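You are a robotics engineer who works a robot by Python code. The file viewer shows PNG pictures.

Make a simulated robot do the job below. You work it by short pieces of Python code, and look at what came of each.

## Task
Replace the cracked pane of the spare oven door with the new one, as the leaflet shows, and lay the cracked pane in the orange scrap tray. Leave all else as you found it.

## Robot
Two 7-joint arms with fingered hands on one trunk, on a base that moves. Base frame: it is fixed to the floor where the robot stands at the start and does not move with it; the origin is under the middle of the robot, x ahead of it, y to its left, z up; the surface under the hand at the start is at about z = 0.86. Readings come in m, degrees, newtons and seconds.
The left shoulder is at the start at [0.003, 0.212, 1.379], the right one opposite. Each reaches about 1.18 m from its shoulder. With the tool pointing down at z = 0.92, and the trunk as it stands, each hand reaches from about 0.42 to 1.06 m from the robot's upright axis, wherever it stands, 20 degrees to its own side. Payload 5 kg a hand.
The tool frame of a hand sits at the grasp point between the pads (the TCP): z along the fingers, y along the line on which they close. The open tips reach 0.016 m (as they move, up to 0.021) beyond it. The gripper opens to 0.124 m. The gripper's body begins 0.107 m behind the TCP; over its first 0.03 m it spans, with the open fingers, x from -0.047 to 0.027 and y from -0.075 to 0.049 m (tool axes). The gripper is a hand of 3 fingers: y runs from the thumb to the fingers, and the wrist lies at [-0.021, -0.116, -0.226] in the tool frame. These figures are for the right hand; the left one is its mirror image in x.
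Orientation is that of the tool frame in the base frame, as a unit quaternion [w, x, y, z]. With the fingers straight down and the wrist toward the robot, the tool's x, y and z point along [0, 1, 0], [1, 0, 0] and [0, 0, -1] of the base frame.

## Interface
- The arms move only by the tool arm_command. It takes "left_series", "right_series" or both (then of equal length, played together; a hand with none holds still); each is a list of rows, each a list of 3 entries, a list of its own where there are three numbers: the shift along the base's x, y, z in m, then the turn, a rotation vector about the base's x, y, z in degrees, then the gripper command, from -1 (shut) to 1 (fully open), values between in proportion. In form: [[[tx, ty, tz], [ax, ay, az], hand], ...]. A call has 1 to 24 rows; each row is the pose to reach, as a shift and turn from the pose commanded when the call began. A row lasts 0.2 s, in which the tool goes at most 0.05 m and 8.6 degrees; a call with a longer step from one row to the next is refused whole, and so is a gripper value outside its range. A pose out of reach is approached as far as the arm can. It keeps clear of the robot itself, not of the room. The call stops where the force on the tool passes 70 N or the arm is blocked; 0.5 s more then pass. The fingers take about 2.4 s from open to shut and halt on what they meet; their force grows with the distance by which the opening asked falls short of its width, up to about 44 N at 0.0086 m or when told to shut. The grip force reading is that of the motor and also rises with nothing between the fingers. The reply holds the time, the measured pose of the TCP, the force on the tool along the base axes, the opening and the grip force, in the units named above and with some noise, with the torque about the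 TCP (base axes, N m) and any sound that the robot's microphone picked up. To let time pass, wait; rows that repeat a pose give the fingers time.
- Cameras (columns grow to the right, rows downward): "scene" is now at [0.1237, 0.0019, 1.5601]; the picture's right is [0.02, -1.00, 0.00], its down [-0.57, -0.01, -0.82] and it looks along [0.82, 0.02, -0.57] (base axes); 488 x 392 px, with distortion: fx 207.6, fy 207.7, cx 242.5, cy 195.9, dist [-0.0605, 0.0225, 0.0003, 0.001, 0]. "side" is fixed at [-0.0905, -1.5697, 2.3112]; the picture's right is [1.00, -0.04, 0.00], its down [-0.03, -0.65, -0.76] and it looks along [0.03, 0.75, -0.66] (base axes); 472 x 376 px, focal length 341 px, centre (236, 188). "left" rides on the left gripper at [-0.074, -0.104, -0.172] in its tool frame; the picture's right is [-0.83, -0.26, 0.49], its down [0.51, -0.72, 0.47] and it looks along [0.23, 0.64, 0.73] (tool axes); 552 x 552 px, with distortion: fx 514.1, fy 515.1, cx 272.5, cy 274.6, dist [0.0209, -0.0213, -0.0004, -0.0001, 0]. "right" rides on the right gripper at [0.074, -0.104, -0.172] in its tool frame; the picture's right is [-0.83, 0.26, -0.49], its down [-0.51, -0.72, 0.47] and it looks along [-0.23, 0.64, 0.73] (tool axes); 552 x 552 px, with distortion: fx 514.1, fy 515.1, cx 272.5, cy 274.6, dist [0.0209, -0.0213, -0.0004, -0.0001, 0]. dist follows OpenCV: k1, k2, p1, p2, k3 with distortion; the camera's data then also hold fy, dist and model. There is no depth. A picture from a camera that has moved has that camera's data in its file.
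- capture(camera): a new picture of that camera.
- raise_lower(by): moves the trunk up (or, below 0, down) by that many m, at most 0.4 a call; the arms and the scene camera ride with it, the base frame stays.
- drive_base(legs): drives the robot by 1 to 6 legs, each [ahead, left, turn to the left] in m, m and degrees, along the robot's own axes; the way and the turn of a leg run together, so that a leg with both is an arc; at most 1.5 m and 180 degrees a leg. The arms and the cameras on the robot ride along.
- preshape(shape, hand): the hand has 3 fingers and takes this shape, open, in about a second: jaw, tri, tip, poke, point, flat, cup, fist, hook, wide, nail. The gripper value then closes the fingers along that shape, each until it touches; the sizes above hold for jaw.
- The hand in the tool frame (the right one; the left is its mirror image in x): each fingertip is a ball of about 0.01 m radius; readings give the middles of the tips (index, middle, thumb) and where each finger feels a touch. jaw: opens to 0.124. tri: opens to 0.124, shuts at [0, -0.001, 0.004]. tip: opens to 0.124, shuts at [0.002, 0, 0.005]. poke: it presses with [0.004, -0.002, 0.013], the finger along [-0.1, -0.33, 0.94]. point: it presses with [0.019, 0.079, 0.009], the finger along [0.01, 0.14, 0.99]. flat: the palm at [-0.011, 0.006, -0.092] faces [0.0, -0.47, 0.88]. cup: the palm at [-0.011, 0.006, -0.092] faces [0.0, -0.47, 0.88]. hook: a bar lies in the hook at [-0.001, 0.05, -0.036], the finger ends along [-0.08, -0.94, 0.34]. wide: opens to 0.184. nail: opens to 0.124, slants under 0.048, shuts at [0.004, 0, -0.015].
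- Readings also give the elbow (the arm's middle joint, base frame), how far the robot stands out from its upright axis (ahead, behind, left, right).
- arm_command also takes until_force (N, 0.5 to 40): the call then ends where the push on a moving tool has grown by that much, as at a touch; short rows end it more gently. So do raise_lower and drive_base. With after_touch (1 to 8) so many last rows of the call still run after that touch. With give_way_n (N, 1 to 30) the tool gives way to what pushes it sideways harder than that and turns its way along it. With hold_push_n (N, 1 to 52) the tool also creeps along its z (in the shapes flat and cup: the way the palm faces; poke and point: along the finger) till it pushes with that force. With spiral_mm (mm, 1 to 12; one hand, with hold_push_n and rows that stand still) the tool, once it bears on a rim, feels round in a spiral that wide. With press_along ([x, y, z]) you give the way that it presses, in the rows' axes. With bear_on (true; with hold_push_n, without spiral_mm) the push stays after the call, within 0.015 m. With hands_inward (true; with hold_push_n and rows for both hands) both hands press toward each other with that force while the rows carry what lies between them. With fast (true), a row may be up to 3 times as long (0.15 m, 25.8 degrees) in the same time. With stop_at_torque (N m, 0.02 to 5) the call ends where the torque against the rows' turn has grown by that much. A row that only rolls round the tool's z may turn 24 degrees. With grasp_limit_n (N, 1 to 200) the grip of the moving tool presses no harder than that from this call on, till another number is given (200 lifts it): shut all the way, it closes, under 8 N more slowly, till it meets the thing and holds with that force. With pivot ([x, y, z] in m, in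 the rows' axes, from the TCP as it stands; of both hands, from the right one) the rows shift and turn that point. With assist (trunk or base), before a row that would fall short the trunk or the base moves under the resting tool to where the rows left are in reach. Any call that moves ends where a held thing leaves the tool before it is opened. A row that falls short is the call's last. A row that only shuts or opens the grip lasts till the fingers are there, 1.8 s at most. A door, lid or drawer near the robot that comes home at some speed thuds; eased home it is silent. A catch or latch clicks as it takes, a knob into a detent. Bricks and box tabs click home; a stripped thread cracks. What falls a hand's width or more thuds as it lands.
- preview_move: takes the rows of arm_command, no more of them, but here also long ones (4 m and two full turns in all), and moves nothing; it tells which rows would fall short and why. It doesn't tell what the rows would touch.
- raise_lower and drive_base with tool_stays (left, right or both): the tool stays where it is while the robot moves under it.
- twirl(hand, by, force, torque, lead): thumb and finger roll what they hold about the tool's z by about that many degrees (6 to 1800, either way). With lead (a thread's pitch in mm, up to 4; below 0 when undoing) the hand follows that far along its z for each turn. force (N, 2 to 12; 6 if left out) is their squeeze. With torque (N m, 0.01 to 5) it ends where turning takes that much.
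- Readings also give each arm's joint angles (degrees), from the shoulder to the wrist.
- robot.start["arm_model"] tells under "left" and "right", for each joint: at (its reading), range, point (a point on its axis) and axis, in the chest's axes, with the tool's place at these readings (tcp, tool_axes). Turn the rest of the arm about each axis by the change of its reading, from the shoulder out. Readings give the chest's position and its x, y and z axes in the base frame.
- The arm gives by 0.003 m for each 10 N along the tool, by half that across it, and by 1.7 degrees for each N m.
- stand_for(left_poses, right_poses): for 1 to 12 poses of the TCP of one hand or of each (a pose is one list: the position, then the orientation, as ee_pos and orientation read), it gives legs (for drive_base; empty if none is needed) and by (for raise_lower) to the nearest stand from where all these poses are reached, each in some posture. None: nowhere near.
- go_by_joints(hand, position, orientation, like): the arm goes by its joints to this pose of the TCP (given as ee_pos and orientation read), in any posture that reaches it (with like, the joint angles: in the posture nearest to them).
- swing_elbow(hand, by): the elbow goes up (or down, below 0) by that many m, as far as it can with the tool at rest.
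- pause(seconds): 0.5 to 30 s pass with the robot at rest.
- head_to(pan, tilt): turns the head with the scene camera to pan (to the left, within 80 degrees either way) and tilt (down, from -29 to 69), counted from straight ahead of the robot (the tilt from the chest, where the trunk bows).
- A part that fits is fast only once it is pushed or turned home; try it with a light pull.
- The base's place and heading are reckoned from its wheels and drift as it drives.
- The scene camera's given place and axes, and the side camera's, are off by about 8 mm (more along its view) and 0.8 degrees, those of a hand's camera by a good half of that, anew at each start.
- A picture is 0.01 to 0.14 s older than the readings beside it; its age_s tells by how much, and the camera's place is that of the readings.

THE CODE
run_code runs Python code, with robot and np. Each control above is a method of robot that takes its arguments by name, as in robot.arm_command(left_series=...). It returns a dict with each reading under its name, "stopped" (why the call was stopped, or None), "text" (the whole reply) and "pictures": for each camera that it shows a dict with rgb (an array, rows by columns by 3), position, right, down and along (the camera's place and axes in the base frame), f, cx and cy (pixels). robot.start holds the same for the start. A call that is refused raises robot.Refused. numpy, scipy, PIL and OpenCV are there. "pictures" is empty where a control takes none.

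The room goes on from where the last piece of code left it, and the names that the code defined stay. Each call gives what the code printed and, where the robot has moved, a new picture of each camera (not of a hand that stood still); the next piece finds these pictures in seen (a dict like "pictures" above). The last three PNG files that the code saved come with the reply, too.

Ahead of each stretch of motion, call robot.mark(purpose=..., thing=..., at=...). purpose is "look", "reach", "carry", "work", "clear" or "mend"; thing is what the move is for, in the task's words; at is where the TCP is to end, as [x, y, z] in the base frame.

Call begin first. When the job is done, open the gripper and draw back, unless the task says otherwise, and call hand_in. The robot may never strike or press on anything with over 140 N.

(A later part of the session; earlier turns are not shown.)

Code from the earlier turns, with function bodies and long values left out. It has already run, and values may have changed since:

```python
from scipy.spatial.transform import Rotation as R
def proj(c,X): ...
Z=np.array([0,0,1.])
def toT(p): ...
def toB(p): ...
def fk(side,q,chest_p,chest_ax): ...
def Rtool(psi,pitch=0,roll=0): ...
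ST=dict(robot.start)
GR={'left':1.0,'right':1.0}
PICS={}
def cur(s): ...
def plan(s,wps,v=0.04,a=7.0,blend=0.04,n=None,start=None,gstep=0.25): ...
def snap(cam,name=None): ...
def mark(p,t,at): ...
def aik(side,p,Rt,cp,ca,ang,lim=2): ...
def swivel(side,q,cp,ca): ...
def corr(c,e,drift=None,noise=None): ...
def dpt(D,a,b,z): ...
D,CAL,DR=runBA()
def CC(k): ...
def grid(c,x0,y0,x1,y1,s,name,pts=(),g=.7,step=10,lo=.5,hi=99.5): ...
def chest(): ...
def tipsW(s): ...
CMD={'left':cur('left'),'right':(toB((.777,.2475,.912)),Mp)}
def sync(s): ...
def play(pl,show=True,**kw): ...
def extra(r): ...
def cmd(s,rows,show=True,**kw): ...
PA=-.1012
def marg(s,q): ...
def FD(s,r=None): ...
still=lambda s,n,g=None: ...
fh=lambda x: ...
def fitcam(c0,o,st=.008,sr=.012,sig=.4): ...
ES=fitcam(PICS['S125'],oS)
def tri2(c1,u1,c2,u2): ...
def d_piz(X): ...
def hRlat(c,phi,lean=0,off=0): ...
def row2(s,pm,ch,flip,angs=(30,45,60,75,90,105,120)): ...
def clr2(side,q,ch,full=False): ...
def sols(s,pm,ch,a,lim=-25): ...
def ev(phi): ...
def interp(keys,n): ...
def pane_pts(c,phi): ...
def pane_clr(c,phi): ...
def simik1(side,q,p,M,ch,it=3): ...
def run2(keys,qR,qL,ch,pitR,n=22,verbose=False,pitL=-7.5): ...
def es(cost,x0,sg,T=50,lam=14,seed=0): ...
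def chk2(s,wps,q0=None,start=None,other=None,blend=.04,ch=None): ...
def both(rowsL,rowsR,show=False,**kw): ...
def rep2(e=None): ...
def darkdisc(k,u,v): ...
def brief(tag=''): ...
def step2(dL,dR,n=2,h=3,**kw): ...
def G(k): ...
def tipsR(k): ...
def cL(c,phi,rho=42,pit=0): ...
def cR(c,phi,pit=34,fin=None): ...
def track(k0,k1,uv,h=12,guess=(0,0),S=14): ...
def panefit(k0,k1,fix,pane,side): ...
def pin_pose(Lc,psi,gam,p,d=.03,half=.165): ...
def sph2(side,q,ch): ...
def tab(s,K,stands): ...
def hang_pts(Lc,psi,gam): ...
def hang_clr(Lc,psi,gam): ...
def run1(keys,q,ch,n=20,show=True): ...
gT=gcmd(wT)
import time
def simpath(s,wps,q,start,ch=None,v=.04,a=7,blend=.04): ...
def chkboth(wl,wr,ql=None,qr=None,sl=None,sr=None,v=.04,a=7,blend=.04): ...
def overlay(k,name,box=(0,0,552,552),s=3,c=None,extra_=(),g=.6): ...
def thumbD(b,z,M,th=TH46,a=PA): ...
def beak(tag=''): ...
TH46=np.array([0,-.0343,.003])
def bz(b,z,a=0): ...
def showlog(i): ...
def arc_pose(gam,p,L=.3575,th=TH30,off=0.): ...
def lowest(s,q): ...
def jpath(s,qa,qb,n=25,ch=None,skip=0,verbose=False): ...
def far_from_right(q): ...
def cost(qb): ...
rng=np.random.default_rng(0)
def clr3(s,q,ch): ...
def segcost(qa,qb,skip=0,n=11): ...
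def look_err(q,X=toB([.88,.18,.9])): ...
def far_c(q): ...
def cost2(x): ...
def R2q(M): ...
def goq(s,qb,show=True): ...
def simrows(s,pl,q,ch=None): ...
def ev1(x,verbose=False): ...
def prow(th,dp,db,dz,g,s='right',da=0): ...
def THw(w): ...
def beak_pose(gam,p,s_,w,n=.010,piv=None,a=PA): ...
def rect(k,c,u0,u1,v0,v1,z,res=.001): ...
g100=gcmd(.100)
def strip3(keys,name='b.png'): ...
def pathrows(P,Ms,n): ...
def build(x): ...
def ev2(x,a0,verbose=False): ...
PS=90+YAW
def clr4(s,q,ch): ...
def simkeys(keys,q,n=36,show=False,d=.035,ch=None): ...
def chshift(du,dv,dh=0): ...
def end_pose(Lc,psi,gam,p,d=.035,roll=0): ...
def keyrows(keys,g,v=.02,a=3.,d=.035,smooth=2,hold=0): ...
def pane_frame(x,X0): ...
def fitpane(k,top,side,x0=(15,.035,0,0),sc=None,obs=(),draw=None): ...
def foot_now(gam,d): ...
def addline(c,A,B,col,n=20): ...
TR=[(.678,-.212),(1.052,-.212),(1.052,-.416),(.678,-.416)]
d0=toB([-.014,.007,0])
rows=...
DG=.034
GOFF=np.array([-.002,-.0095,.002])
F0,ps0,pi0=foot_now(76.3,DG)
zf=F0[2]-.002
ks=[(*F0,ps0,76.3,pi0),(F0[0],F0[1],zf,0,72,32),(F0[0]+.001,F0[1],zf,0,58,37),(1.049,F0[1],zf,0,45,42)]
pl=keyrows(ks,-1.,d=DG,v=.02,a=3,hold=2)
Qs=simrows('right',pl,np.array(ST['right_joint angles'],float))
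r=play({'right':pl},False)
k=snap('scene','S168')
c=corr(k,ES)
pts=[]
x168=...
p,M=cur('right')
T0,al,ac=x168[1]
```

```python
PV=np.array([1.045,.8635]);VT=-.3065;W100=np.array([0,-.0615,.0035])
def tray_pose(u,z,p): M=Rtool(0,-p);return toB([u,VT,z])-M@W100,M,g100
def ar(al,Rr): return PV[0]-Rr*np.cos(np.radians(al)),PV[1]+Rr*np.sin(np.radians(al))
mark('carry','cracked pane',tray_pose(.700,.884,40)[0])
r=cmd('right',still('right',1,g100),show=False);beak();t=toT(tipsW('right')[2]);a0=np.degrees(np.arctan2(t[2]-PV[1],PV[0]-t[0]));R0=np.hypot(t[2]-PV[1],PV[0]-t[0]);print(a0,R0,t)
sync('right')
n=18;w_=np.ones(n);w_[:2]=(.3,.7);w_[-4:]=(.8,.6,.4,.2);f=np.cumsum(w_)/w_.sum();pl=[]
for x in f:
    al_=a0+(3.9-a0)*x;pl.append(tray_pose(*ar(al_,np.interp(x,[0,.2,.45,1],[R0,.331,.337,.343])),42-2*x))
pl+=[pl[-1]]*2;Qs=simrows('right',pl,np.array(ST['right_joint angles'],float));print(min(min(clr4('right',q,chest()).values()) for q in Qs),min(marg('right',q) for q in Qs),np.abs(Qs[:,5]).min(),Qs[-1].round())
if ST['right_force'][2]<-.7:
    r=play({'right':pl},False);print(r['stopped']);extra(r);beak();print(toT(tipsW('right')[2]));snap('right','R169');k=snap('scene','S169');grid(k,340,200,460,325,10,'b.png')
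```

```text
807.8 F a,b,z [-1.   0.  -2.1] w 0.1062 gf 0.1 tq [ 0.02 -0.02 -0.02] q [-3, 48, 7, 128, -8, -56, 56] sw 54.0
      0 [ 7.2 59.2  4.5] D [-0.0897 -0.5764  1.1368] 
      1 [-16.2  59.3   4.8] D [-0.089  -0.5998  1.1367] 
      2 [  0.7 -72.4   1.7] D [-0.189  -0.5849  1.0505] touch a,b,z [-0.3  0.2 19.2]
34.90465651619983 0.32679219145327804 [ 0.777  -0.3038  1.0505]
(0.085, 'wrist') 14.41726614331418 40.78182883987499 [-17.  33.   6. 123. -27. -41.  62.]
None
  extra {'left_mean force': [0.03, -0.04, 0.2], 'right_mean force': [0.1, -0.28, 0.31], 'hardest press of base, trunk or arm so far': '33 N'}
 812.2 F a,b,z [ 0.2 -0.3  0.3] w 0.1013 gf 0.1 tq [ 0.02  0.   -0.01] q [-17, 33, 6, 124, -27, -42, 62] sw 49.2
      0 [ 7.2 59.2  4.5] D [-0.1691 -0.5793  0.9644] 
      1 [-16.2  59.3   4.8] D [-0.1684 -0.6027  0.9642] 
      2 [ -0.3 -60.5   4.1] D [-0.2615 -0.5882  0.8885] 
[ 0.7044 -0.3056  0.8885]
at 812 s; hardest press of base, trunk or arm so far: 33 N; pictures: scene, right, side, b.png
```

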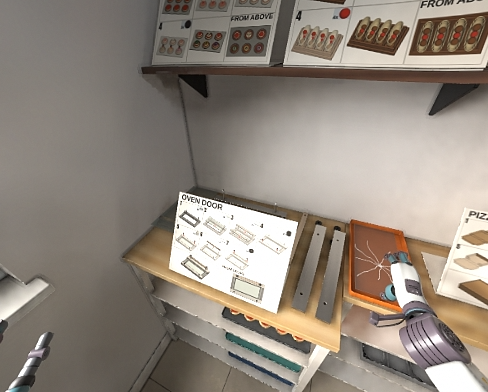

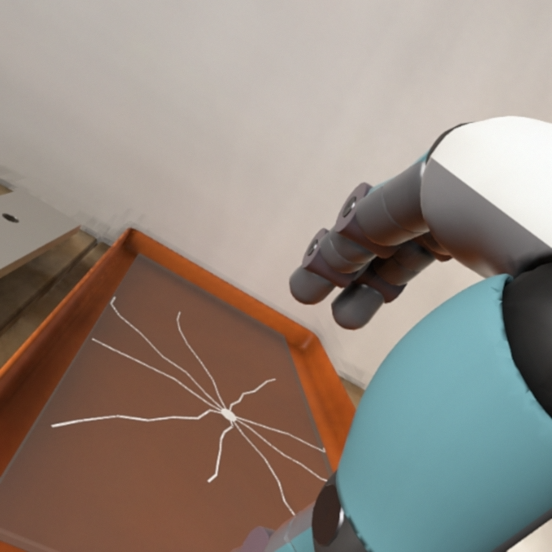

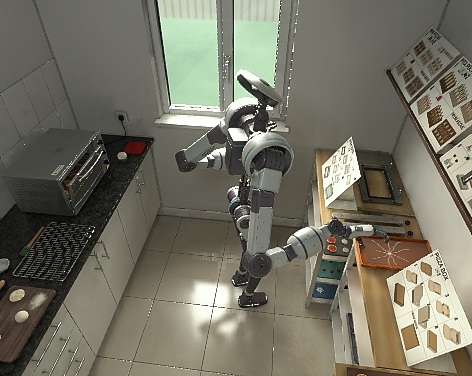

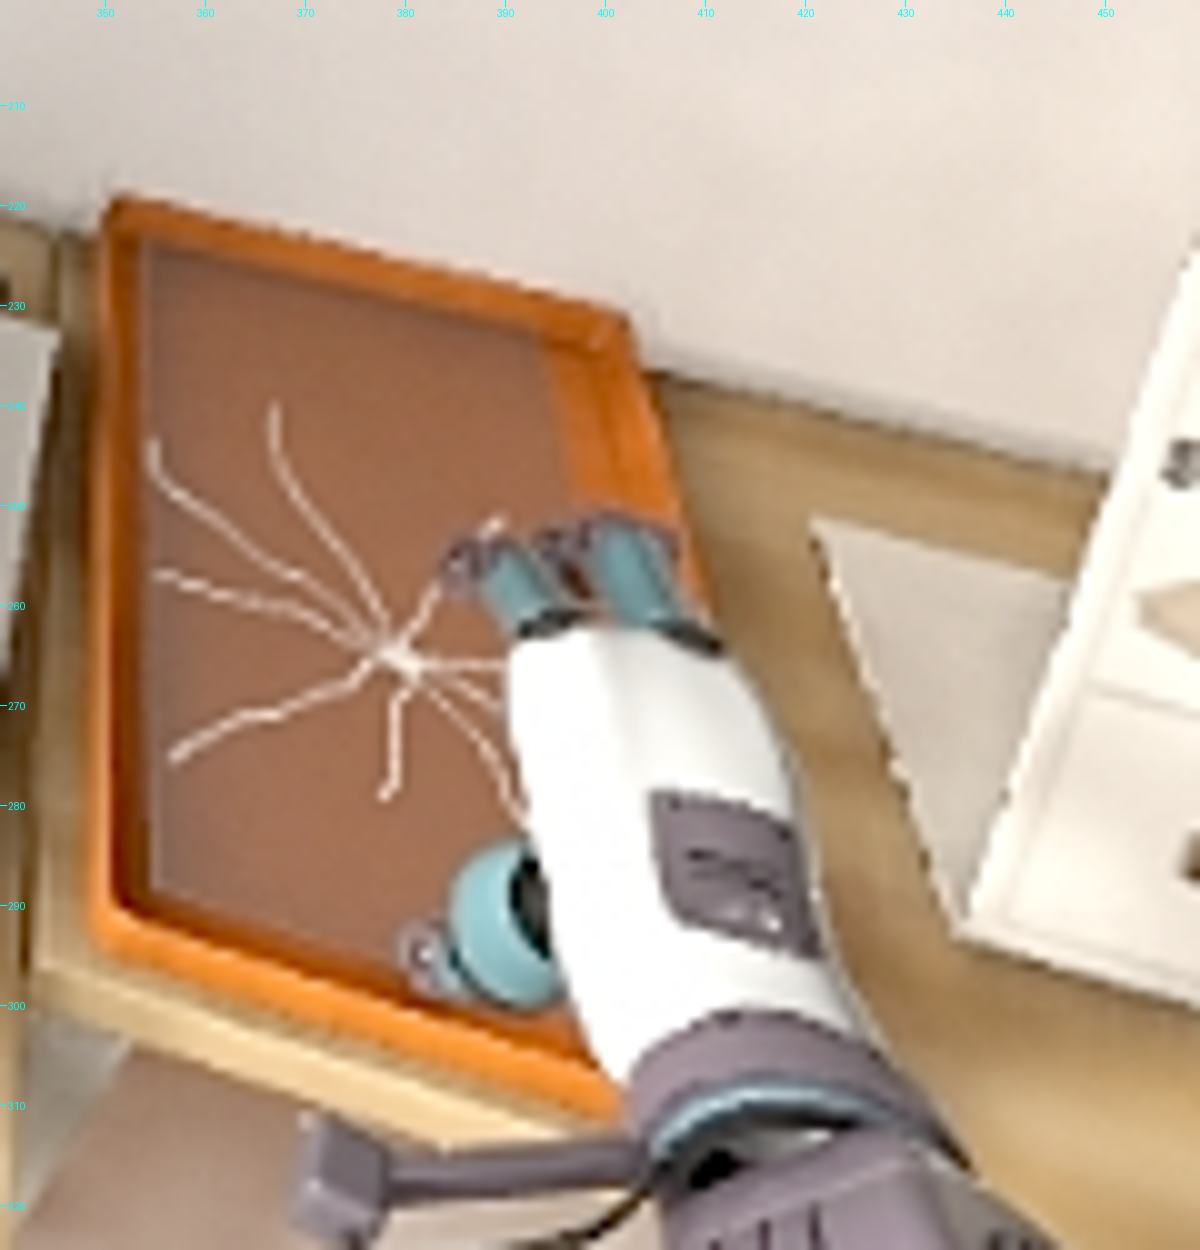

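```python
snap('scene','S169')
def pane_R(psi,gam,beta,p):
    "hand on a pane whose held end is raised by gam; beta: turned about the pane's normal; p: pitch as for beta=0"
    n_=np.cross(Z,ev(psi));return R.from_rotvec(n_*gam,degrees=True).as_matrix()@Rtool(psi+beta,-(p+gam))
def end_pose(Lc,psi,gam,p,d=.035,beta=0):
    X=Lc+(.35-d)*(-np.cos(np.radians(gam))*ev(psi)+np.sin(np.radians(gam))*Z);M=pane_R(psi,gam,beta,p);return X-M@GOFF,M
print(np.abs(pane_R(30,40,0,35)-Rtool(30,-35)).max())
def clr5(s,q,ch):
    o=clr4(s,q,ch);X,r_,nm=sph2(s,q,ch);k=[i for i,n in enumerate(nm) if n not in('finger','thumb')]
    top=np.where(X[k,0]<.66,.861,.888);d=np.hypot(np.maximum(0,.508-X[k,0]),np.maximum(0,X[k,2]-top))-r_[k];o['table']=(round(float(d.min()),3),nm[k[int(d.argmin())]]);return o
def simkeys(keys,q,n=36,show=False,d=.025,ch=None):
    ch=ch or chest();mn={};mg=999;j6=[]
    for k in interp(keys,n):
        u,v,z,psi,gam,p=k[:6];ro=k[6] if len(k)>6 else 0;Lc=toB([u,v,z]);pm=end_pose(Lc,psi,gam,p,d,ro);q=simik1('right',q,*pm,ch,4);o=clr5('right',q,ch)
        for kk,x in o.items(): mn[kk]=min(mn.get(kk,(9,)),x)
        mg=min(mg,marg('right',q));j6.append(q[5])
        if show: print(np.round(k,2).tolist(),'tcp',toT(pm[0]).round(2),{a:b for a,b in o.items() if b[0]<.05},q.round().astype(int).tolist(),round(swivel('right',q,*ch)),hang_clr(Lc,psi,gam))
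    return q,{a:b for a,b in mn.items() if b[0]<.05},round(mg),(round(min(j6)),round(max(j6)))
bx_,by_,bh_=ST['robot x, y, heading'];bT=toT([bx_,by_,0]);print(bT)
def chat(u,v,h): return chshift(u-bT[0],v-bT[1],h-bh_)
BE=13;Ld=toT(dpt(D,PA,.1745,.874))-[0,.026,0]
KN=[(1.025,.556,.885,0,0,55,BE),(1.02,.556,.863,0,22,52,BE),(1.02,.556,.863,0,48,42,BE),(1.02,.556,.863,0,74,30,BE),(1.0,.53,.95,0,78,30,BE),(.93,.49,.96,45,78,30,BE),(Ld[0],Ld[1]-.02,.94,PS,78,30,BE),(*Ld,PS,76,30,BE),(*Ld,PS,45,44,BE),(*Ld,PS,8,52,BE)]
ql=np.array(ST['left_joint angles'],float)
for u,v,h in((.23,.019,12),(.20,.019,12),(.20,.05,20),(.17,.05,25),(.20,.05,35),(.14,.06,12)):
    c_=chat(u,v,h);pm=end_pose(toB(KN[0][:3]),*KN[0][3:6],.025,BE);print('base',u,v,h,'left arm',min(clr3('left',ql,c_).values()))
    for a in(15,30,45):
        for q in aik('right',*pm,*c_,a):
            if q[5]>0: continue
            r_=simkeys(KN,q,ch=c_);print('  ',a,q.round().astype(int).tolist(),r_[1:],round(swivel('right',r_[0],*c_)))
```

```text
1.1102230246251565e-16
[ 0.0842 -0.0804  0.    ]
base 0.23 0.019 12 left arm (0.083, 'thumb')
   15 [29, -16, -63, 65, -80, -72, 91] ({'leaf': (-0.053, 'upper'), 'left': (0.016, 'cam'), 'shelf': (0.005, 'wrist'), 'table': (-0.003, 'fore'), 'body': (-0.044, 'upper'), 'self': (-0.011, 'cam')}, -3, (-96, -72)) 2
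   30 [36, -13, -74, 65, -68, -80, 94] ({'leaf': (-0.057, 'upper'), 'left': (0.016, 'cam'), 'shelf': (0.006, 'wrist'), 'table': (0.004, 'fore'), 'body': (-0.015, 'upper'), 'self': (0.009, 'cam')}, 5, (-85, -73)) 19
   45 [44, -12, -85, 65, -56, -88, 98] ({'leaf': (-0.06, 'upper'), 'left': (0.016, 'cam'), 'shelf': (0.004, 'wrist'), 'table': (0.018, 'fore'), 'body': (0.01, 'upper'), 'self': (0.026, 'cam')}, 11, (-90, -61)) 35
base 0.2 0.019 12 left arm (0.083, 'thumb')
   15 [30, -16, -60, 63, -80, -70, 92] ({'leaf': (-0.051, 'fore'), 'left': (0.016, 'cam'), 'shelf': (0.004, 'wrist'), 'table': (0.006, 'fore'), 'body': (-0.039, 'upper'), 'self': (-0.012, 'cam')}, -2, (-97, -69)) 1
   30 [37, -13, -71, 63, -68, -77, 94] ({'leaf': (-0.036, 'upper'), 'left': (0.016, 'cam'), 'shelf': (0.006, 'wrist'), 'table': (0.012, 'fore'), 'body': (-0.011, 'upper'), 'self': (0.007, 'cam')}, 5, (-86, -71)) 18
   45 [44, -11, -83, 63, -56, -85, 98] ({'leaf': (-0.04, 'upper'), 'left': (0.016, 'cam'), 'shelf': (0.004, 'wrist'), 'table': (0.02, 'fore'), 'body': (0.014, 'upper'), 'self': (0.023, 'cam')}, 11, (-87, -60)) 34
base 0.2 0.05 20 left arm (0.053, 'thumb')
   15 [27, -8, -55, 74, -79, -72, 89] ({'leaf': (-0.062, 'upper'), 'left': (0.016, 'cam'), 'shelf': (0.005, 'wrist'), 'table': (-0.002, 'fore'), 'body': (-0.016, 'upper'), 'self': (-0.015, 'cam')}, 7, (-98, -72)) 5
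   30 [35, -4, -67, 74, -68, -81, 91] ({'leaf': (-0.063, 'upper'), 'left': (0.016, 'cam'), 'shelf': (0.006, 'wrist'), 'table': (0.007, 'fore'), 'body': (0.017, 'upper'), 'self': (0.005, 'cam')}, 16, (-88, -73)) 22
   45 [43, -1, -78, 74, -57, -89, 96] ({'leaf': (-0.059, 'upper'), 'left': (0.016, 'cam'), 'shelf': (0.004, 'wrist'), 'table': (0.02, 'fore'), 'body': (0.046, 'upper'), 'self': (0.024, 'cam')}, 22, (-92, -61)) 39
base 0.17 0.05 25 left arm (0.054, 'thumb')
   15 [27, -5, -49, 75, -79, -71, 88] ({'leaf': (-0.059, 'upper'), 'left': (0.016, 'cam'), 'shelf': (0.005, 'wrist'), 'table': (0.002, 'fore'), 'body': (-0.002, 'upper'), 'self': (-0.015, 'cam')}, 12, (-99, -70)) 6
   30 [34, 0, -61, 75, -68, -80, 91] ({'leaf': (-0.062, 'upper'), 'left': (0.016, 'cam'), 'shelf': (0.006, 'wrist'), 'table': (0.011, 'fore'), 'body': (0.032, 'upper'), 'self': (0.004, 'cam')}, 21, (-88, -73)) 23
   45 [42, 3, -73, 75, -57, -88, 95] ({'leaf': (-0.065, 'upper'), 'left': (0.016, 'cam'), 'shelf': (0.004, 'wrist'), 'table': (0.02, 'fore'), 'self': (0.022, 'cam')}, 24, (-91, -60)) 40
base 0.2 0.05 35 left arm (0.062, 'thumb')
   15 [24, 0, -45, 81, -79, -76, 86] ({'leaf': (-0.064, 'upper'), 'left': (0.016, 'cam'), 'shelf': (0.008, 'wrist'), 'table': (-0.011, 'fore'), 'body': (0.011, 'upper'), 'self': (-0.019, 'cam')}, 15, (-100, -76)) 6
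   30 [31, 5, -57, 81, -68, -86, 89] ({'leaf': (-0.065, 'upper'), 'left': (0.016, 'cam'), 'shelf': (0.007, 'wrist'), 'table': (-0.001, 'fore'), 'body': (0.048, 'upper'), 'self': (0.002, 'cam')}, 21, (-94, -76)) 23
   45 [40, 10, -69, 81, -57, -95, 94] ({'leaf': (-0.064, 'upper'), 'left': (0.016, 'cam'), 'shelf': (0.002, 'wrist'), 'table': (0.014, 'fore'), 'self': (0.024, 'cam')}, 16, (-99, -57)) 42
base 0.14 0.06 12 left arm (0.052, 'thumb')
   15 [29, -12, -55, 68, -80, -64, 91] ({'leaf': (-0.039, 'fore'), 'left': (0.016, 'cam'), 'shelf': (0.003, 'wrist'), 'table': (0.021, 'fore'), 'body': (-0.023, 'upper'), 'self': (-0.015, 'cam')}, 2, (-99, -64)) 3
   30 [37, -8, -67, 68, -68, -72, 93] ({'leaf': (-0.007, 'fore'), 'left': (0.016, 'cam'), 'shelf': (0.004, 'wrist'), 'table': (0.023, 'fore'), 'body': (0.009, 'upper'), 'self': (0.0, 'cam')}, 10, (-91, -69)) 19
   45 [44, -5, -78, 68, -57, -80, 97] ({'leaf': (-0.007, 'upper'), 'left': (0.016, 'cam'), 'shelf': (0.003, 'wrist'), 'table': (0.026, 'wrist'), 'body': (0.036, 'upper'), 'self': (0.014, 'cam')}, 16, (-84, -59)) 34
at 812 s; hardest press of base, trunk or arm so far: 33 N; pictures: none, as the robot has not moved
```

```python
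KN=[(1.025,.556,.885,0,0,52,BE),(1.02,.556,.863,0,22,50,BE),(1.02,.556,.863,0,48,42,BE),(1.02,.556,.863,0,73,33,BE),(.99,.54,.915,0,77,33,BE),(.92,.50,.925,40,77,33,BE),(Ld[0]-.02,Ld[1]+.02,.925,PS,77,33,BE),(*Ld,PS,76,32,BE),(*Ld,PS,45,44,BE),(*Ld,PS,8,52,BE)]
for u,v,h in((.23,.019,12),(.18,.03,12),(.14,.06,12),(.17,.05,25),(.11,.07,20)):
    c_=chat(u,v,h);pm=end_pose(toB(KN[0][:3]),*KN[0][3:6],.025,BE);print('base',u,v,h,'left arm',min(clr3('left',ql,c_).values()))
    for a in(55,70,85):
        for q in aik('right',*pm,*c_,a):
            if q[5]>0 or abs(q[4])>120: continue
            r_=simkeys(KN,q,ch=c_);print('  ',a,q.round().astype(int).tolist(),r_[1:],round(swivel('right',r_[0],*c_)))
```

```text
base 0.23 0.019 12 left arm (0.083, 'thumb')
   55 [50, -11, -92, 67, -44, -92, 100] ({'leaf': (-0.038, 'upper'), 'left': (0.015, 'cam'), 'shelf': (0.042, 'wrist'), 'table': (0.031, 'fore'), 'body': (0.027, 'upper'), 'self': (0.046, 'cam')}, 12, (-95, -40)) 54
   70 [58, -12, -103, 67, -32, -97, 107] ({'leaf': (-0.039, 'upper'), 'left': (0.015, 'cam'), 'shelf': (0.038, 'fore'), 'table': (0.036, 'wrist'), 'body': (0.043, 'upper')}, 11, (-100, -26)) 66
   85 [65, -15, -114, 67, -18, -101, 115] ({'leaf': (-0.014, 'upper'), 'left': (0.015, 'cam'), 'shelf': (-0.063, 'fore'), 'table': (0.029, 'wrist'), 'body': (-0.119, 'upper')}, -32, (-104, 87)) 174
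base 0.18 0.03 12 left arm (0.074, 'thumb')
   55 [50, -9, -89, 66, -45, -87, 100] ({'leaf': (-0.023, 'upper'), 'left': (0.015, 'cam'), 'shelf': (0.04, 'wrist'), 'table': (0.034, 'fore'), 'body': (0.038, 'upper'), 'self': (0.037, 'cam')}, 14, (-90, -39)) 53
   70 [58, -9, -100, 66, -33, -93, 107] ({'leaf': (-0.008, 'upper'), 'left': (0.015, 'cam'), 'shelf': (0.039, 'fore'), 'table': (0.035, 'wrist'), 'self': (0.048, 'cam')}, 14, (-96, -25)) 65
   85 [66, -12, -112, 66, -20, -96, 114] ({'leaf': (0.01, 'upper'), 'left': (0.015, 'cam'), 'shelf': (0.022, 'fore'), 'table': (0.033, 'wrist'), 'self': (0.047, 'cam')}, -162, (-99, 66)) 64
base 0.14 0.06 12 left arm (0.052, 'thumb')
   55 [50, -4, -86, 69, -46, -84, 99] ({'leaf': (-0.004, 'upper'), 'left': (0.015, 'cam'), 'shelf': (0.04, 'wrist'), 'table': (0.036, 'wrist'), 'self': (0.03, 'cam')}, 19, (-87, -39)) 52
   70 [58, -4, -98, 69, -34, -90, 106] ({'leaf': (0.011, 'upper'), 'left': (0.015, 'cam'), 'shelf': (0.039, 'wrist'), 'table': (0.035, 'wrist'), 'self': (0.039, 'cam')}, 17, (-93, -26)) 65
   85 [66, -6, -110, 69, -22, -94, 114] ({'leaf': (0.024, 'upper'), 'left': (0.015, 'cam'), 'shelf': (0.003, 'fore'), 'table': (0.03, 'wrist')}, -13, (-97, -7)) 93
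base 0.17 0.05 25 left arm (0.054, 'thumb')
   55 [49, 5, -81, 76, -46, -93, 98] ({'leaf': (-0.047, 'upper'), 'left': (0.015, 'cam'), 'shelf': (0.041, 'wrist'), 'table': (0.034, 'fore'), 'self': (0.045, 'cam')}, 20, (-95, -38)) 64
   70 [58, 5, -94, 76, -34, -99, 105] ({'leaf': (-0.049, 'upper'), 'left': (0.015, 'cam'), 'shelf': (0.039, 'wrist'), 'table': (0.032, 'wrist')}, 2, (-102, -26)) 81
   85 [66, 4, -107, 76, -20, -103, 114] ({'leaf': (-0.03, 'upper'), 'left': (0.015, 'cam'), 'shelf': (0.002, 'fore'), 'table': (0.029, 'wrist')}, -13, (-106, -11)) 94
base 0.11 0.07 20 left arm (0.042, 'finger')
   55 [49, 4, -80, 73, -46, -85, 98] ({'leaf': (-0.008, 'upper'), 'left': (0.015, 'cam'), 'shelf': (0.04, 'wrist'), 'table': (0.036, 'wrist'), 'self': (0.03, 'cam')}, 25, (-87, -38)) 57
   70 [58, 5, -93, 73, -35, -91, 105] ({'leaf': (0.006, 'upper'), 'left': (0.015, 'cam'), 'shelf': (0.039, 'wrist'), 'table': (0.034, 'wrist'), 'self': (0.04, 'cam')}, 11, (-93, -26)) 71
   85 [66, 3, -106, 73, -23, -95, 114] ({'leaf': (0.017, 'upper'), 'left': (0.015, 'cam'), 'shelf': (0.019, 'fore'), 'table': (0.031, 'wrist')}, -5, (-98, -11)) 87
at 812 s; hardest press of base, trunk or arm so far: 33 N; pictures: none, as the robot has not moved
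```

```python
for u,v,h in((.10,.07,12),(.07,.07,12),(.07,.07,5),(.04,.08,12),(.10,.07,0),(.05,.08,20)):
    c_=chat(u,v,h);pm=end_pose(toB(KN[0][:3]),*KN[0][3:6],.025,BE);print('base',u,v,h,'left arm',min(clr3('left',ql,c_).values()))
    for a in(50,62,72):
        for q in aik('right',*pm,*c_,a):
            if q[5]>0 or abs(q[4])>120: continue
            r1=simkeys(KN[:7],q,n=24,ch=c_);r2=simkeys(KN[6:],r1[0],n=14,ch=c_);print('  ',a,q.round().astype(int).tolist(),r1[1:],r1[0].round().astype(int).tolist(),'|',r2[1:],round(swivel('right',r2[0],*c_)))
```

```text
base 0.1 0.07 12 left arm (0.045, 'wrist')
   50 [48, -3, -79, 68, -50, -78, 98] ({'leaf': (0.025, 'upper'), 'left': (0.017, 'cam'), 'shelf': (0.039, 'wrist'), 'table': (0.036, 'wrist')}, 19, (-81, -42)) [72, 26, -45, 71, 107, -59, -36] | ({'shelf': (0.039, 'wrist'), 'table': (0.037, 'wrist'), 'self': (0.02, 'cam')}, 32, (-83, -59)) 46
   62 [54, -2, -89, 68, -41, -83, 103] ({'leaf': (0.037, 'fore'), 'left': (0.017, 'cam'), 'shelf': (0.04, 'wrist'), 'table': (0.035, 'wrist')}, 21, (-86, -33)) [78, 30, -57, 71, 117, -53, -39] | ({'shelf': (0.04, 'wrist'), 'table': (0.035, 'wrist'), 'self': (0.027, 'cam')}, 24, (-80, -53)) 56
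   72 [60, -3, -97, 68, -33, -87, 107] ({'leaf': (0.036, 'fore'), 'left': (0.017, 'cam'), 'shelf': (0.039, 'wrist'), 'table': (0.034, 'wrist')}, 20, (-89, -24)) [82, 32, -66, 71, 125, -49, -42] | ({'shelf': (0.04, 'wrist'), 'table': (0.034, 'wrist'), 'self': (0.032, 'cam')}, 16, (-78, -49)) 64
base 0.07 0.07 12 left arm (0.045, 'wrist')
   50 [49, -3, -77, 65, -50, -75, 98] ({'leaf': (0.044, 'fore'), 'left': (0.017, 'cam'), 'shelf': (0.039, 'wrist'), 'table': (0.036, 'wrist')}, 18, (-77, -42)) [74, 24, -44, 64, 107, -62, -40] | ({'shelf': (0.039, 'wrist'), 'table': (0.035, 'wrist'), 'self': (0.016, 'cam')}, 27, (-88, -62)) 44
   62 [55, -2, -87, 65, -42, -80, 103] ({'leaf': (0.044, 'fore'), 'left': (0.017, 'cam'), 'shelf': (0.04, 'wrist'), 'table': (0.035, 'wrist')}, 21, (-82, -33)) [79, 27, -55, 64, 117, -57, -42] | ({'shelf': (0.041, 'wrist'), 'table': (0.034, 'wrist'), 'self': (0.022, 'cam')}, 26, (-85, -57)) 54
   72 [60, -2, -96, 65, -34, -83, 108] ({'leaf': (0.042, 'fore'), 'left': (0.017, 'cam'), 'shelf': (0.039, 'wrist'), 'table': (0.034, 'wrist')}, 21, (-86, -25)) [82, 29, -64, 64, 126, -53, -45] | ({'shelf': (0.041, 'wrist'), 'table': (0.033, 'wrist'), 'self': (0.026, 'cam')}, 18, (-84, -53)) 61
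base 0.07 0.07 5 left arm (0.039, 'wrist')
   50 [49, -9, -81, 60, -51, -72, 100] ({'leaf': (0.048, 'wr2'), 'left': (0.017, 'cam'), 'shelf': (0.039, 'wrist'), 'table': (0.035, 'wrist'), 'body': (0.035, 'upper')}, 10, (-74, -41)) [77, 14, -46, 57, 107, -64, -44] | ({'shelf': (0.04, 'wrist'), 'table': (0.033, 'wrist'), 'self': (0.012, 'cam')}, 22, (-93, -64)) 40
   62 [55, -9, -91, 60, -42, -77, 104] ({'leaf': (0.048, 'wr2'), 'left': (0.017, 'cam'), 'shelf': (0.04, 'wrist'), 'table': (0.034, 'wrist')}, 12, (-79, -33)) [81, 17, -56, 57, 117, -60, -46] | ({'shelf': (0.041, 'wrist'), 'table': (0.033, 'wrist'), 'self': (0.017, 'cam')}, 22, (-91, -60)) 49
   72 [60, -9, -99, 60, -34, -80, 108] ({'leaf': (0.048, 'wr2'), 'left': (0.017, 'cam'), 'shelf': (0.039, 'wrist'), 'table': (0.034, 'wrist')}, 14, (-82, -25)) [84, 19, -64, 57, 125, -57, -48] | ({'shelf': (0.041, 'wrist'), 'table': (0.032, 'wrist'), 'self': (0.021, 'cam')}, 22, (-90, -57)) 56
base 0.04 0.08 12 left arm (0.035, 'wrist')
   50 [49, -2, -75, 64, -51, -72, 99] ({'leaf': (0.048, 'wr2'), 'left': (0.017, 'cam'), 'shelf': (0.039, 'wrist'), 'table': (0.036, 'wrist')}, 18, (-74, -41)) [76, 22, -43, 57, 108, -65, -44] | ({'leaf': (0.048, 'fore'), 'shelf': (0.04, 'wrist'), 'table': (0.032, 'wrist'), 'self': (0.011, 'cam')}, 17, (-95, -65)) 41
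   62 [55, -1, -85, 64, -42, -77, 104] ({'leaf': (0.048, 'wr2'), 'left': (0.017, 'cam'), 'shelf': (0.04, 'wrist'), 'table': (0.035, 'wrist')}, 21, (-79, -33)) [80, 25, -54, 57, 118, -61, -46] | ({'shelf': (0.041, 'wrist'), 'table': (0.032, 'wrist'), 'self': (0.016, 'cam')}, 17, (-94, -61)) 51
   72 [60, -1, -94, 64, -35, -80, 108] ({'leaf': (0.048, 'fore'), 'left': (0.017, 'cam'), 'shelf': (0.039, 'wrist'), 'table': (0.034, 'wrist')}, 22, (-82, -25)) [83, 27, -62, 57, 126, -57, -49] | ({'shelf': (0.042, 'wrist'), 'table': (0.031, 'wrist'), 'self': (0.02, 'cam')}, 17, (-93, -57)) 59
base 0.1 0.07 0 left arm (0.039, 'wrist')
   50 [48, -13, -86, 61, -51, -73, 99] ({'leaf': (0.048, 'fore'), 'left': (0.017, 'cam'), 'shelf': (0.039, 'wrist'), 'table': (0.035, 'wrist'), 'body': (0.019, 'upper')}, 5, (-75, -42)) [76, 10, -48, 60, 107, -63, -42] | ({'shelf': (0.04, 'wrist'), 'table': (0.035, 'wrist'), 'self': (0.013, 'cam')}, 25, (-90, -63)) 40
   62 [54, -13, -95, 61, -41, -78, 104] ({'leaf': (0.048, 'fore'), 'left': (0.017, 'cam'), 'shelf': (0.04, 'wrist'), 'table': (0.035, 'wrist'), 'body': (0.033, 'upper')}, 8, (-80, -33)) [80, 13, -58, 60, 117, -58, -44] | ({'shelf': (0.041, 'wrist'), 'table': (0.034, 'wrist'), 'self': (0.019, 'cam')}, 27, (-88, -58)) 49
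   72 [59, -14, -102, 61, -34, -81, 108] ({'leaf': (0.047, 'fore'), 'left': (0.017, 'cam'), 'shelf': (0.039, 'wrist'), 'table': (0.034, 'wrist'), 'body': (0.042, 'upper')}, 9, (-84, -24)) [84, 15, -65, 60, 125, -55, -47] | ({'shelf': (0.041, 'wrist'), 'table': (0.033, 'wrist'), 'self': (0.022, 'cam')}, 24, (-87, -55)) 56
base 0.05 0.08 20 left arm (0.032, 'finger')
   50 [47, 5, -71, 70, -51, -76, 97] ({'leaf': (0.039, 'fore'), 'left': (0.017, 'cam'), 'shelf': (0.039, 'wrist'), 'table': (0.036, 'wrist')}, 28, (-79, -42)) [71, 34, -40, 68, 108, -62, -39] | ({'shelf': (0.039, 'wrist'), 'table': (0.035, 'wrist'), 'self': (0.016, 'cam')}, 27, (-88, -62)) 48
   62 [54, 7, -82, 70, -42, -82, 102] ({'leaf': (0.04, 'fore'), 'left': (0.017, 'cam'), 'shelf': (0.04, 'wrist'), 'table': (0.035, 'wrist')}, 30, (-84, -33)) [76, 38, -52, 68, 118, -56, -42] | ({'shelf': (0.04, 'wrist'), 'table': (0.034, 'wrist'), 'self': (0.023, 'cam')}, 22, (-85, -56)) 59
   72 [59, 7, -91, 70, -34, -85, 107] ({'leaf': (0.038, 'fore'), 'left': (0.017, 'cam'), 'shelf': (0.039, 'wrist'), 'table': (0.034, 'wrist')}, 28, (-87, -26)) [81, 40, -62, 68, 127, -52, -45] | ({'shelf': (0.041, 'wrist'), 'table': (0.033, 'wrist'), 'self': (0.028, 'cam')}, 13, (-83, -52)) 67
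at 812 s; hardest press of base, trunk or arm so far: 33 N; pictures: none, as the robot has not moved
```

```python
sync('right');pr,Mr=CMD['right'];cN=chat(.085,.06,14);print(min(clr3('left',ql,cN).values()))
p1=pr+toB([-.02,0,.11]);q1=simrows('right',[(pr+(p1-pr)*f,Mr,0) for f in np.linspace(0,1,5)],np.array(ST['right_joint angles'],float))[-1]
ps,Ms_=fk('right',q1,*cN)[:2];print(toT(ps),q1.round(),swivel('right',q1,*cN))
MP=pane_R(0,0,BE,52);pE=toB([.62,.553,.90])-MP@TH46
seed=[(toB([.66,.10,1.22]),Rtool(25,-40)),(toB([.62,.42,1.10]),Rtool(25,-48))]
def build(x): return [(seed[i][0]+x[6*i:6*i+3],R.from_rotvec(x[6*i+3:6*i+6],degrees=True).as_matrix()@seed[i][1],gT) for i in range(2)]+[(pE,MP,gT)]
def ev3(x,verbose=False,q=None,start=None,c_=None):
    q=q1 if q is None else q;s_=start or (ps,Ms_);c_=c_ or cN;W=build(x);P_=[s_[0]]+[w[0] for w in W];pl=pathrows(P_,[s_[1]]+[w[1] for w in W],16);c=0
    for i,(p,M,_) in enumerate(pl):
        q=simik1('right',q,p,M,c_);o=clr5('right',q,c_);c+=sum(max(0,(.03 if k in('self','left','table') else .055)-v[0])**2 for k,v in o.items())*30+.0002*max(0,20-marg('right',q))**2+.0001*max(0,abs(q[5])-88)**2+.0001*max(0,25-abs(q[5]))**2
        if verbose: print(toT(p).round(2),q.round().astype(int).tolist(),round(swivel('right',q,*c_)),{k:v for k,v in o.items() if v[0]<.06})
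    return c+2e-4*(swivel('right',q,*c_)-63)**2+.05*np.linalg.norm(np.diff(P_,axis=0),axis=1).sum()
x=np.zeros(12);cb=ev3(x);t0=time.time();sc=np.tile([.01]*3+[2]*3,2)
while time.time()-t0<50:
    y=x+rng.normal(0,1,12)*sc*rng.choice([.5,1.5,4])*(rng.random(12)<.4);c_=ev3(y)
    if c_<cb: x,cb=y,c_
print(cb);ev3(x,True);XN=x.copy()
```

```text
(0.05, 'thumb')
[ 0.7363 -0.1437  1.0402] [-18.  41.  10. 136. -16. -54.  58.] 54.09290948667399
0.07093892446523499
[ 0.77 -0.12  1.06] [-15, 54, 11, 132, 5, -49, 56] 65 {}
[ 0.79 -0.09  1.07] [-11, 68, 7, 125, 26, -38, 54] 77 {}
[ 0.82 -0.06  1.09] [19, 82, -25, 116, 54, -24, 41] 91 {}
[ 0.85 -0.03  1.1 ] [47, 77, -48, 104, 98, -30, -2] 87 {}
[ 0.88 -0.01  1.12] [56, 68, -48, 89, 115, -48, -20] 78 {}
[0.91 0.03 1.13] [63, 57, -48, 75, 119, -65, -27] 70 {}
[0.89 0.1  1.13] [64, 57, -53, 85, 107, -53, -16] 72 {}
[0.87 0.18 1.12] [68, 54, -60, 93, 89, -46, 1] 74 {}
[0.85 0.25 1.12] [73, 48, -66, 97, 67, -44, 21] 75 {}
[0.83 0.33 1.11] [75, 40, -70, 98, 47, -50, 36] 74 {}
[0.81 0.4  1.11] [76, 31, -73, 96, 33, -58, 45] 73 {'leaf': (0.053, 'fore')}
[0.8  0.48 1.1 ] [77, 20, -76, 90, 22, -66, 50] 72 {'leaf': (0.052, 'fore')}
[0.78 0.55 1.09] [78, 9, -79, 81, 14, -72, 53] 72 {'leaf': (0.059, 'upper'), 'left': (0.03, 'finger')}
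[0.73 0.56 1.04] [71, 7, -83, 84, -5, -77, 69] 71 {'leaf': (0.045, 'upper'), 'left': (0.032, 'finger')}
[0.69 0.56 0.99] [64, 4, -87, 83, -23, -84, 85] 68 {'leaf': (0.052, 'upper'), 'left': (0.044, 'finger')}
[0.64 0.56 0.93] [56, -1, -91, 76, -38, -92, 99] 64 {'left': (0.029, 'cam')}
at 812 s; hardest press of base, trunk or arm so far: 33 N; pictures: none, as the robot has not moved
```

```python
import inspect,time
print(KN); print(XN); print(pE,toT(pE)); print(MP); print(BE,gT,TH46)
```

```text
[(1.025, 0.556, 0.885, 0, 0, 52, 13), (1.02, 0.556, 0.863, 0, 22, 50, 13), (1.02, 0.556, 0.863, 0, 48, 42, 13), (1.02, 0.556, 0.863, 0, 73, 33, 13), (0.99, 0.54, 0.915, 0, 77, 33, 13), (0.92, 0.5, 0.925, 40, 77, 33, 13), (np.float64(0.8602982633540173), np.float64(0.4476377891661959), 0.925, np.float64(88.8254365199818), 77, 33, 13), (np.float64(0.8802982633540173), np.float64(0.4276377891661959), np.float64(0.874), np.float64(88.8254365199818), 76, 32, 13), (np.float64(0.8802982633540173), np.float64(0.4276377891661959), np.float64(0.874), np.float64(88.8254365199818), 45, 44, 13), (np.float64(0.8802982633540173), np.float64(0.4276377891661959), np.float64(0.874), np.float64(88.8254365199818), 8, 52, 13)]
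[  0.2303  -0.1234  -0.0869   9.9695  37.9098  47.1049   0.1772   0.1126  -0.0057 -26.0109  17.1292   8.0943]
[0.7253 0.4379 0.9289] [0.6383 0.5572 0.9289]
[[-0.0523  0.6148  0.7869]
 [ 0.9986  0.0322  0.0412]
 [ 0.      0.788  -0.6157]]
13 -0.25806451612903225 [ 0.     -0.0343  0.003 ]
at 812 s; hardest press of base, trunk or arm so far: 33 N; pictures: none, as the robot has not moved
```

```python
snap('scene','S170');snap('side','D170')
from PIL import Image
Image.fromarray(PICS['S170']['rgb']).resize((976,784),Image.LANCZOS).save('s170.png')
Image.fromarray(PICS['D170']['rgb']).resize((944,752),Image.LANCZOS).save('d170.png')
```

```text
at 812 s; hardest press of base, trunk or arm so far: 33 N; pictures: s170.png, d170.png
```

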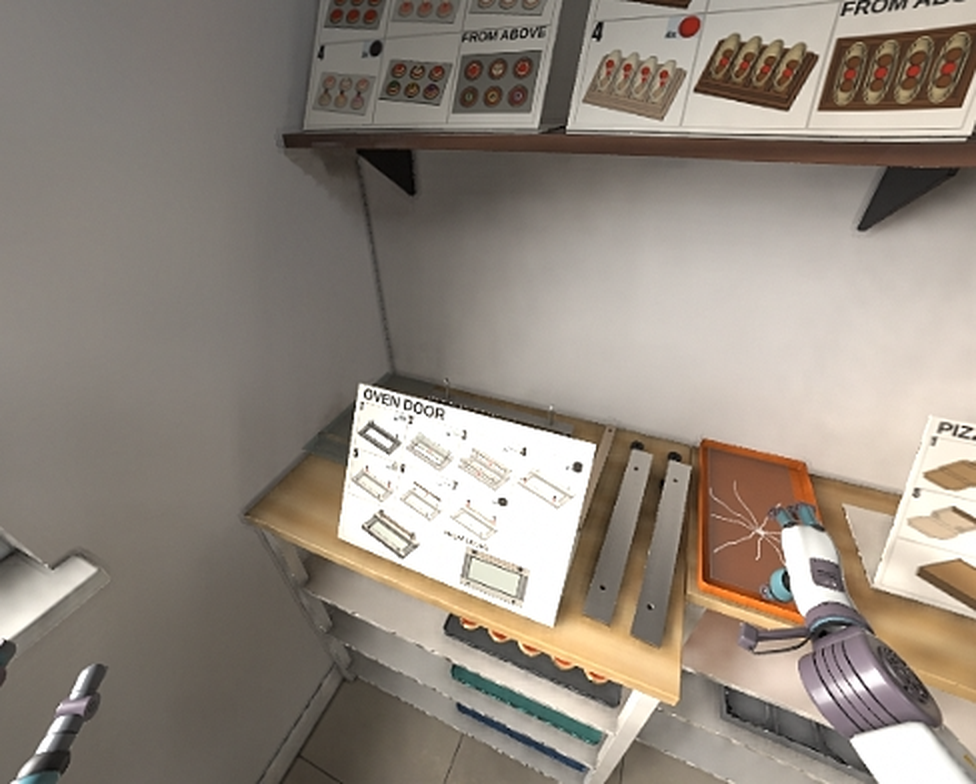

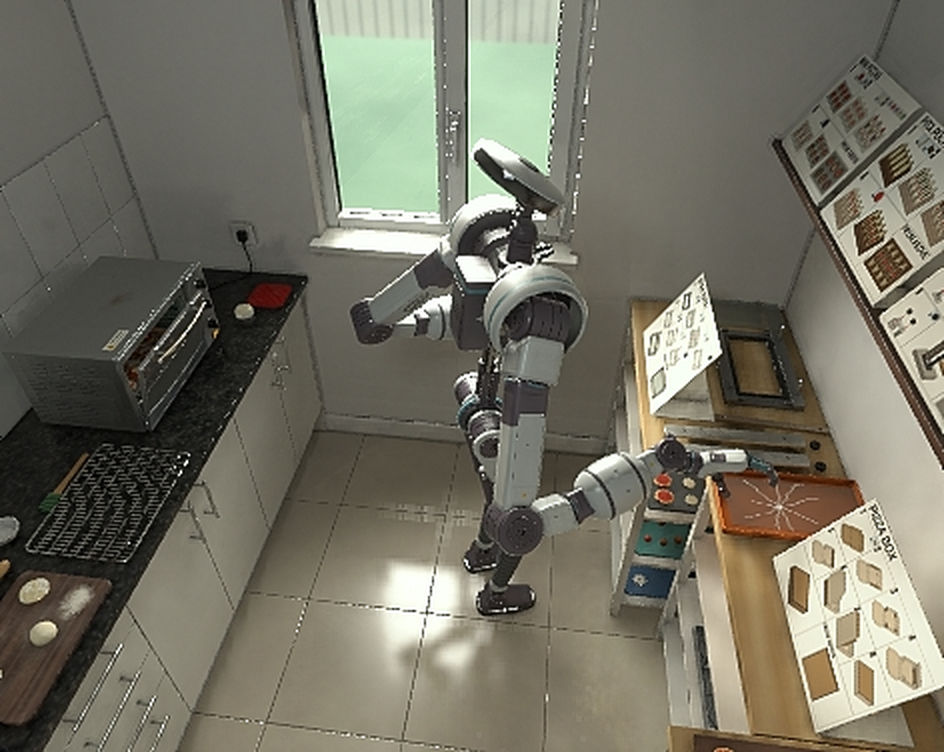

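```python
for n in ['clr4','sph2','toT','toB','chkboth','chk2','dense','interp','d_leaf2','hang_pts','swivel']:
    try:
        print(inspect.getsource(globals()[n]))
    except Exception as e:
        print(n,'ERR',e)
print(ST['robot x, y, heading'],bT,bh_,seed)
print([ (toT(w[0]).round(3)) for w in build(XN)])
print(toT(CMD['right'][0]),toT(cur('right')[0]),GR)
print({k:v for k,v in ST.items() if k not in('text','arm_model')})
```

```text
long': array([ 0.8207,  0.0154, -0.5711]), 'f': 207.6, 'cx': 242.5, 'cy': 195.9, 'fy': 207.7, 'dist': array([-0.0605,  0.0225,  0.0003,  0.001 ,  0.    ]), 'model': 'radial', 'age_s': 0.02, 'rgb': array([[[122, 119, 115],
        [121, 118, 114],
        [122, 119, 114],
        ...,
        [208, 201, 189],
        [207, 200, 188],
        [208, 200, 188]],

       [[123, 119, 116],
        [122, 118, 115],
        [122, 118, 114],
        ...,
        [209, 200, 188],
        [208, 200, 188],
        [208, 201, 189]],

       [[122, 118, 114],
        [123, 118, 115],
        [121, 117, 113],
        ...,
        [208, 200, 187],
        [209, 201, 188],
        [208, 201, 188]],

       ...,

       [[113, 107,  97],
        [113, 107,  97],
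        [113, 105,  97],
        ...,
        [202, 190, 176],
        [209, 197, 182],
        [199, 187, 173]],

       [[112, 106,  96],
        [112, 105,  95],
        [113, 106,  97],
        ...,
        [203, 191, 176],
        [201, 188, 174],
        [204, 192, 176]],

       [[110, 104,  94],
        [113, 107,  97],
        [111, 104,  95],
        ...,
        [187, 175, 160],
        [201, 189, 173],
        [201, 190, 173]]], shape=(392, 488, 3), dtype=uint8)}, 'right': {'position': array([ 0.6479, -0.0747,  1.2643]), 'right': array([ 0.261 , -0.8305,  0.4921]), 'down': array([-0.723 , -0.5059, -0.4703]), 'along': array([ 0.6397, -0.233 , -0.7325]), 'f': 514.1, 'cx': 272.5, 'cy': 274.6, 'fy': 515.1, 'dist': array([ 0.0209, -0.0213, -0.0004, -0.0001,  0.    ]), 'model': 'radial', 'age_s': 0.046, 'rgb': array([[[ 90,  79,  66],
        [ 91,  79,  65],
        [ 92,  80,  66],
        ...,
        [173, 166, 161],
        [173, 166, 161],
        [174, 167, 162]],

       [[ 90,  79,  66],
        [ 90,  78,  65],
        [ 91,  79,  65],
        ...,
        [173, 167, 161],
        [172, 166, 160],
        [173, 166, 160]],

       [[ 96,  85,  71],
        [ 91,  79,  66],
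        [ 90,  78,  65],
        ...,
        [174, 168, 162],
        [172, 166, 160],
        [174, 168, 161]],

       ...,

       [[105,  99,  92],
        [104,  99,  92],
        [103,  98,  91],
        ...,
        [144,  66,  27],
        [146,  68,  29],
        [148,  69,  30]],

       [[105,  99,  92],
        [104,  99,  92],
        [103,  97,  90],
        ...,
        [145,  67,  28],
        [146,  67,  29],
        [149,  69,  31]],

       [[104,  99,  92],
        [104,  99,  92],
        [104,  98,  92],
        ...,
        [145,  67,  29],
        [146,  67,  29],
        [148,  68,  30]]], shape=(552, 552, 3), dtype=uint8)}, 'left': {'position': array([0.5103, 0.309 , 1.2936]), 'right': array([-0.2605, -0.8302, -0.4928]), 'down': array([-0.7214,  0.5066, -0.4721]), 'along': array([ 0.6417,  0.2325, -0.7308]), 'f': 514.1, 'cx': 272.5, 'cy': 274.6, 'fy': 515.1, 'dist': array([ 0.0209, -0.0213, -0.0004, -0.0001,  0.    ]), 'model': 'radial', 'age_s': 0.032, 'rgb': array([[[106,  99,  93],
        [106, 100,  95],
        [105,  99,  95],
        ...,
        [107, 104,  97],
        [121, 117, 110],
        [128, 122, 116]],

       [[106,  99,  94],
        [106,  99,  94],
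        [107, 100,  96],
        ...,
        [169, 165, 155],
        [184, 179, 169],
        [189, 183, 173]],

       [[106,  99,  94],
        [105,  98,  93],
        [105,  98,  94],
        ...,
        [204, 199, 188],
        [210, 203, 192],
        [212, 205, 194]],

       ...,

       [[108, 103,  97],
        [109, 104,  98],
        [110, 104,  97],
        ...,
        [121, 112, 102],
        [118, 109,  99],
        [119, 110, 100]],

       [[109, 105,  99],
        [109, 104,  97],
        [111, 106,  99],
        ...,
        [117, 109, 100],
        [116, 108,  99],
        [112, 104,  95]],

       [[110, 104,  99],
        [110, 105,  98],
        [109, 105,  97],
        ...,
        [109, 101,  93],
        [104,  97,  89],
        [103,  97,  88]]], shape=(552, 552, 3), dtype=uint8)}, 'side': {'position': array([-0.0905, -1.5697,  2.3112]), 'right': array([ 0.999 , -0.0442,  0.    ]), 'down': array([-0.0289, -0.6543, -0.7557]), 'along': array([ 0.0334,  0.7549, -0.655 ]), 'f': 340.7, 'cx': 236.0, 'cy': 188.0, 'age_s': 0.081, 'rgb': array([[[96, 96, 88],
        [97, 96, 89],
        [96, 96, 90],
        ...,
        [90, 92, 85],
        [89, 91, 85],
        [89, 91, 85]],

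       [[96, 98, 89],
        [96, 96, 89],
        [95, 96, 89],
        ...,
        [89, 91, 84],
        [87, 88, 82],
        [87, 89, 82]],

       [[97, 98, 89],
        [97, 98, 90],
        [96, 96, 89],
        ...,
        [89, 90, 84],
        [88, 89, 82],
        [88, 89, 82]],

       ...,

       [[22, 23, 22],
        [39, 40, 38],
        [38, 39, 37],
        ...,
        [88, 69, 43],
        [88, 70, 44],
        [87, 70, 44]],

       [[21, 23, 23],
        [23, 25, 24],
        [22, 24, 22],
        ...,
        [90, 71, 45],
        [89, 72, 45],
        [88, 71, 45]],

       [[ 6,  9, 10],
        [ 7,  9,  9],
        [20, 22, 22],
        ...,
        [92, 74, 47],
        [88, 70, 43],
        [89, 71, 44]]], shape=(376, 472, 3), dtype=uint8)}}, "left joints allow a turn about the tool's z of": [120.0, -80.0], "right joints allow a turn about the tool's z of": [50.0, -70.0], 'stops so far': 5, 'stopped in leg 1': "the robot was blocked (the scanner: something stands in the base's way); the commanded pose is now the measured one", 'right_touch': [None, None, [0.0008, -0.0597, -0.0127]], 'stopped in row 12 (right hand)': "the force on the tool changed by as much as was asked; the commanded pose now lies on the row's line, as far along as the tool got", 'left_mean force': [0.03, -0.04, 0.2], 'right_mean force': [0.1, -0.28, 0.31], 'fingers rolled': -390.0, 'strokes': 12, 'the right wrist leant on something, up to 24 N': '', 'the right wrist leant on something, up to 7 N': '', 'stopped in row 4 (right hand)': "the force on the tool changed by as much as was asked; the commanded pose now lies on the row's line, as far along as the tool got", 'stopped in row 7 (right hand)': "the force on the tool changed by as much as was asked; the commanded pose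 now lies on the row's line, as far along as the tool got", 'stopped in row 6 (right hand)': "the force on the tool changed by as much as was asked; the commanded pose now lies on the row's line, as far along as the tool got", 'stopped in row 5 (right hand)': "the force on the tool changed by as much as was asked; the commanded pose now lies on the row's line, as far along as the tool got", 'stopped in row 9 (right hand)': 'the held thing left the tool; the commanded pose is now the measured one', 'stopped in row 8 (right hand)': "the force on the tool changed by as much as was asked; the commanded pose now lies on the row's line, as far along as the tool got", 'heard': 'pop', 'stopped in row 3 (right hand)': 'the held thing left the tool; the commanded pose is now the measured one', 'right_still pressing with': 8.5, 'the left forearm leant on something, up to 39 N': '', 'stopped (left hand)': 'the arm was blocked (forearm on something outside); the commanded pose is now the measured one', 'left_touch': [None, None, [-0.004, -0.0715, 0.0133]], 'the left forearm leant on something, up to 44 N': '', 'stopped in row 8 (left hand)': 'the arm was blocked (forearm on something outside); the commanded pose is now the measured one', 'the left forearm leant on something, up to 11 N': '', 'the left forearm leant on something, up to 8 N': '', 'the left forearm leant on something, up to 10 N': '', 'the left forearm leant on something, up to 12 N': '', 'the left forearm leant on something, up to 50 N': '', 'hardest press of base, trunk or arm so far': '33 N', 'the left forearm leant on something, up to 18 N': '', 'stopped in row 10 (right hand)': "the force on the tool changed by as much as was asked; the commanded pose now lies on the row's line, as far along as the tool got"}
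at 812 s; hardest press of base, trunk or arm so far: 33 N; pictures: none, as the robot has not moved
```

```python
print(ST['robot x, y, heading'],bT,bh_)
print([ (toT(w[0]).round(3)) for w in build(XN)])
print(toT(CMD['right'][0]),toT(cur('right')[0]),GR)
```

```text
[0.069, -0.0938, 12.1] [ 0.0842 -0.0804  0.    ] 12.1
[array([0.908, 0.018, 1.133]), array([0.775, 0.562, 1.094]), array([0.638, 0.557, 0.929])]
[ 0.7484 -0.3056  0.9302] [ 0.7484 -0.3056  0.9302] {'left': 0.6129032258064517, 'right': 0.6129032258064517}
at 812 s; hardest press of base, trunk or arm so far: 33 N; pictures: none, as the robot has not moved
```

```python
pr,Mr=CMD['right'];p1=pr+toB([-.02,0,.11])
q0=np.array(ST['right_joint angles'],float);ch=chest()
q1=simrows('right',plan('right',[(p1,Mr,g100)],start=CMD['right']),q0,ch)[-1]
cN=chat(.085,.06,14)
print('after lift',{a:b for a,b in clr5('right',q1,ch).items() if b[0]<.08})
print('after drive',{a:b for a,b in clr5('right',q1,cN).items() if b[0]<.08}, 'left',{a:b for a,b in clr5('left',np.array(ST['left_joint angles'],float),cN).items() if b[0]<.1})
t,T_,_,_=fk('right',q1,*cN)
pl=plan('right',build(XN),start=(t,T_));Q=simrows('right',pl,q1,cN);mn={}
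for q in Q:
    for k,x in clr5('right',q,cN).items(): mn[k]=min(mn.get(k,(9,)),x)
print(len(pl),mn,min(marg('right',q) for q in Q),Q[-1].round())
b=np.array(ST['robot x, y, heading']);dlt=toB([.085,.06,0])[:2]-b[:2];h=np.radians(b[2]+.95)
leg=[float(dlt@[np.cos(h),np.sin(h)]),float(dlt@[-np.sin(h),np.cos(h)]),1.9];print(leg)
```

```text
after lift {}
after drive {} left {'left': (0.057, 'finger'), 'sill': (0.05, 'thumb')}
32 {'leaf': (0.022, 'fore'), 'rear': (0.068, 'wrist'), 'left': (0.028, 'finger'), 'shelf': (0.111, 'wrist'), 'table': (0.089, 'palm'), 'sill': (0.071, 'cam'), 'body': (0.06, 'upper'), 'self': (0.065, 'cam'), 'piz': (0.227, 'fore')} 8.618700378985181 [ 49.  -2. -82.  76. -48. -86.  94.]
[0.055668151118844836, 0.12888714956861527, 1.9]
at 812 s; hardest press of base, trunk or arm so far: 33 N; pictures: none, as the robot has not moved
```

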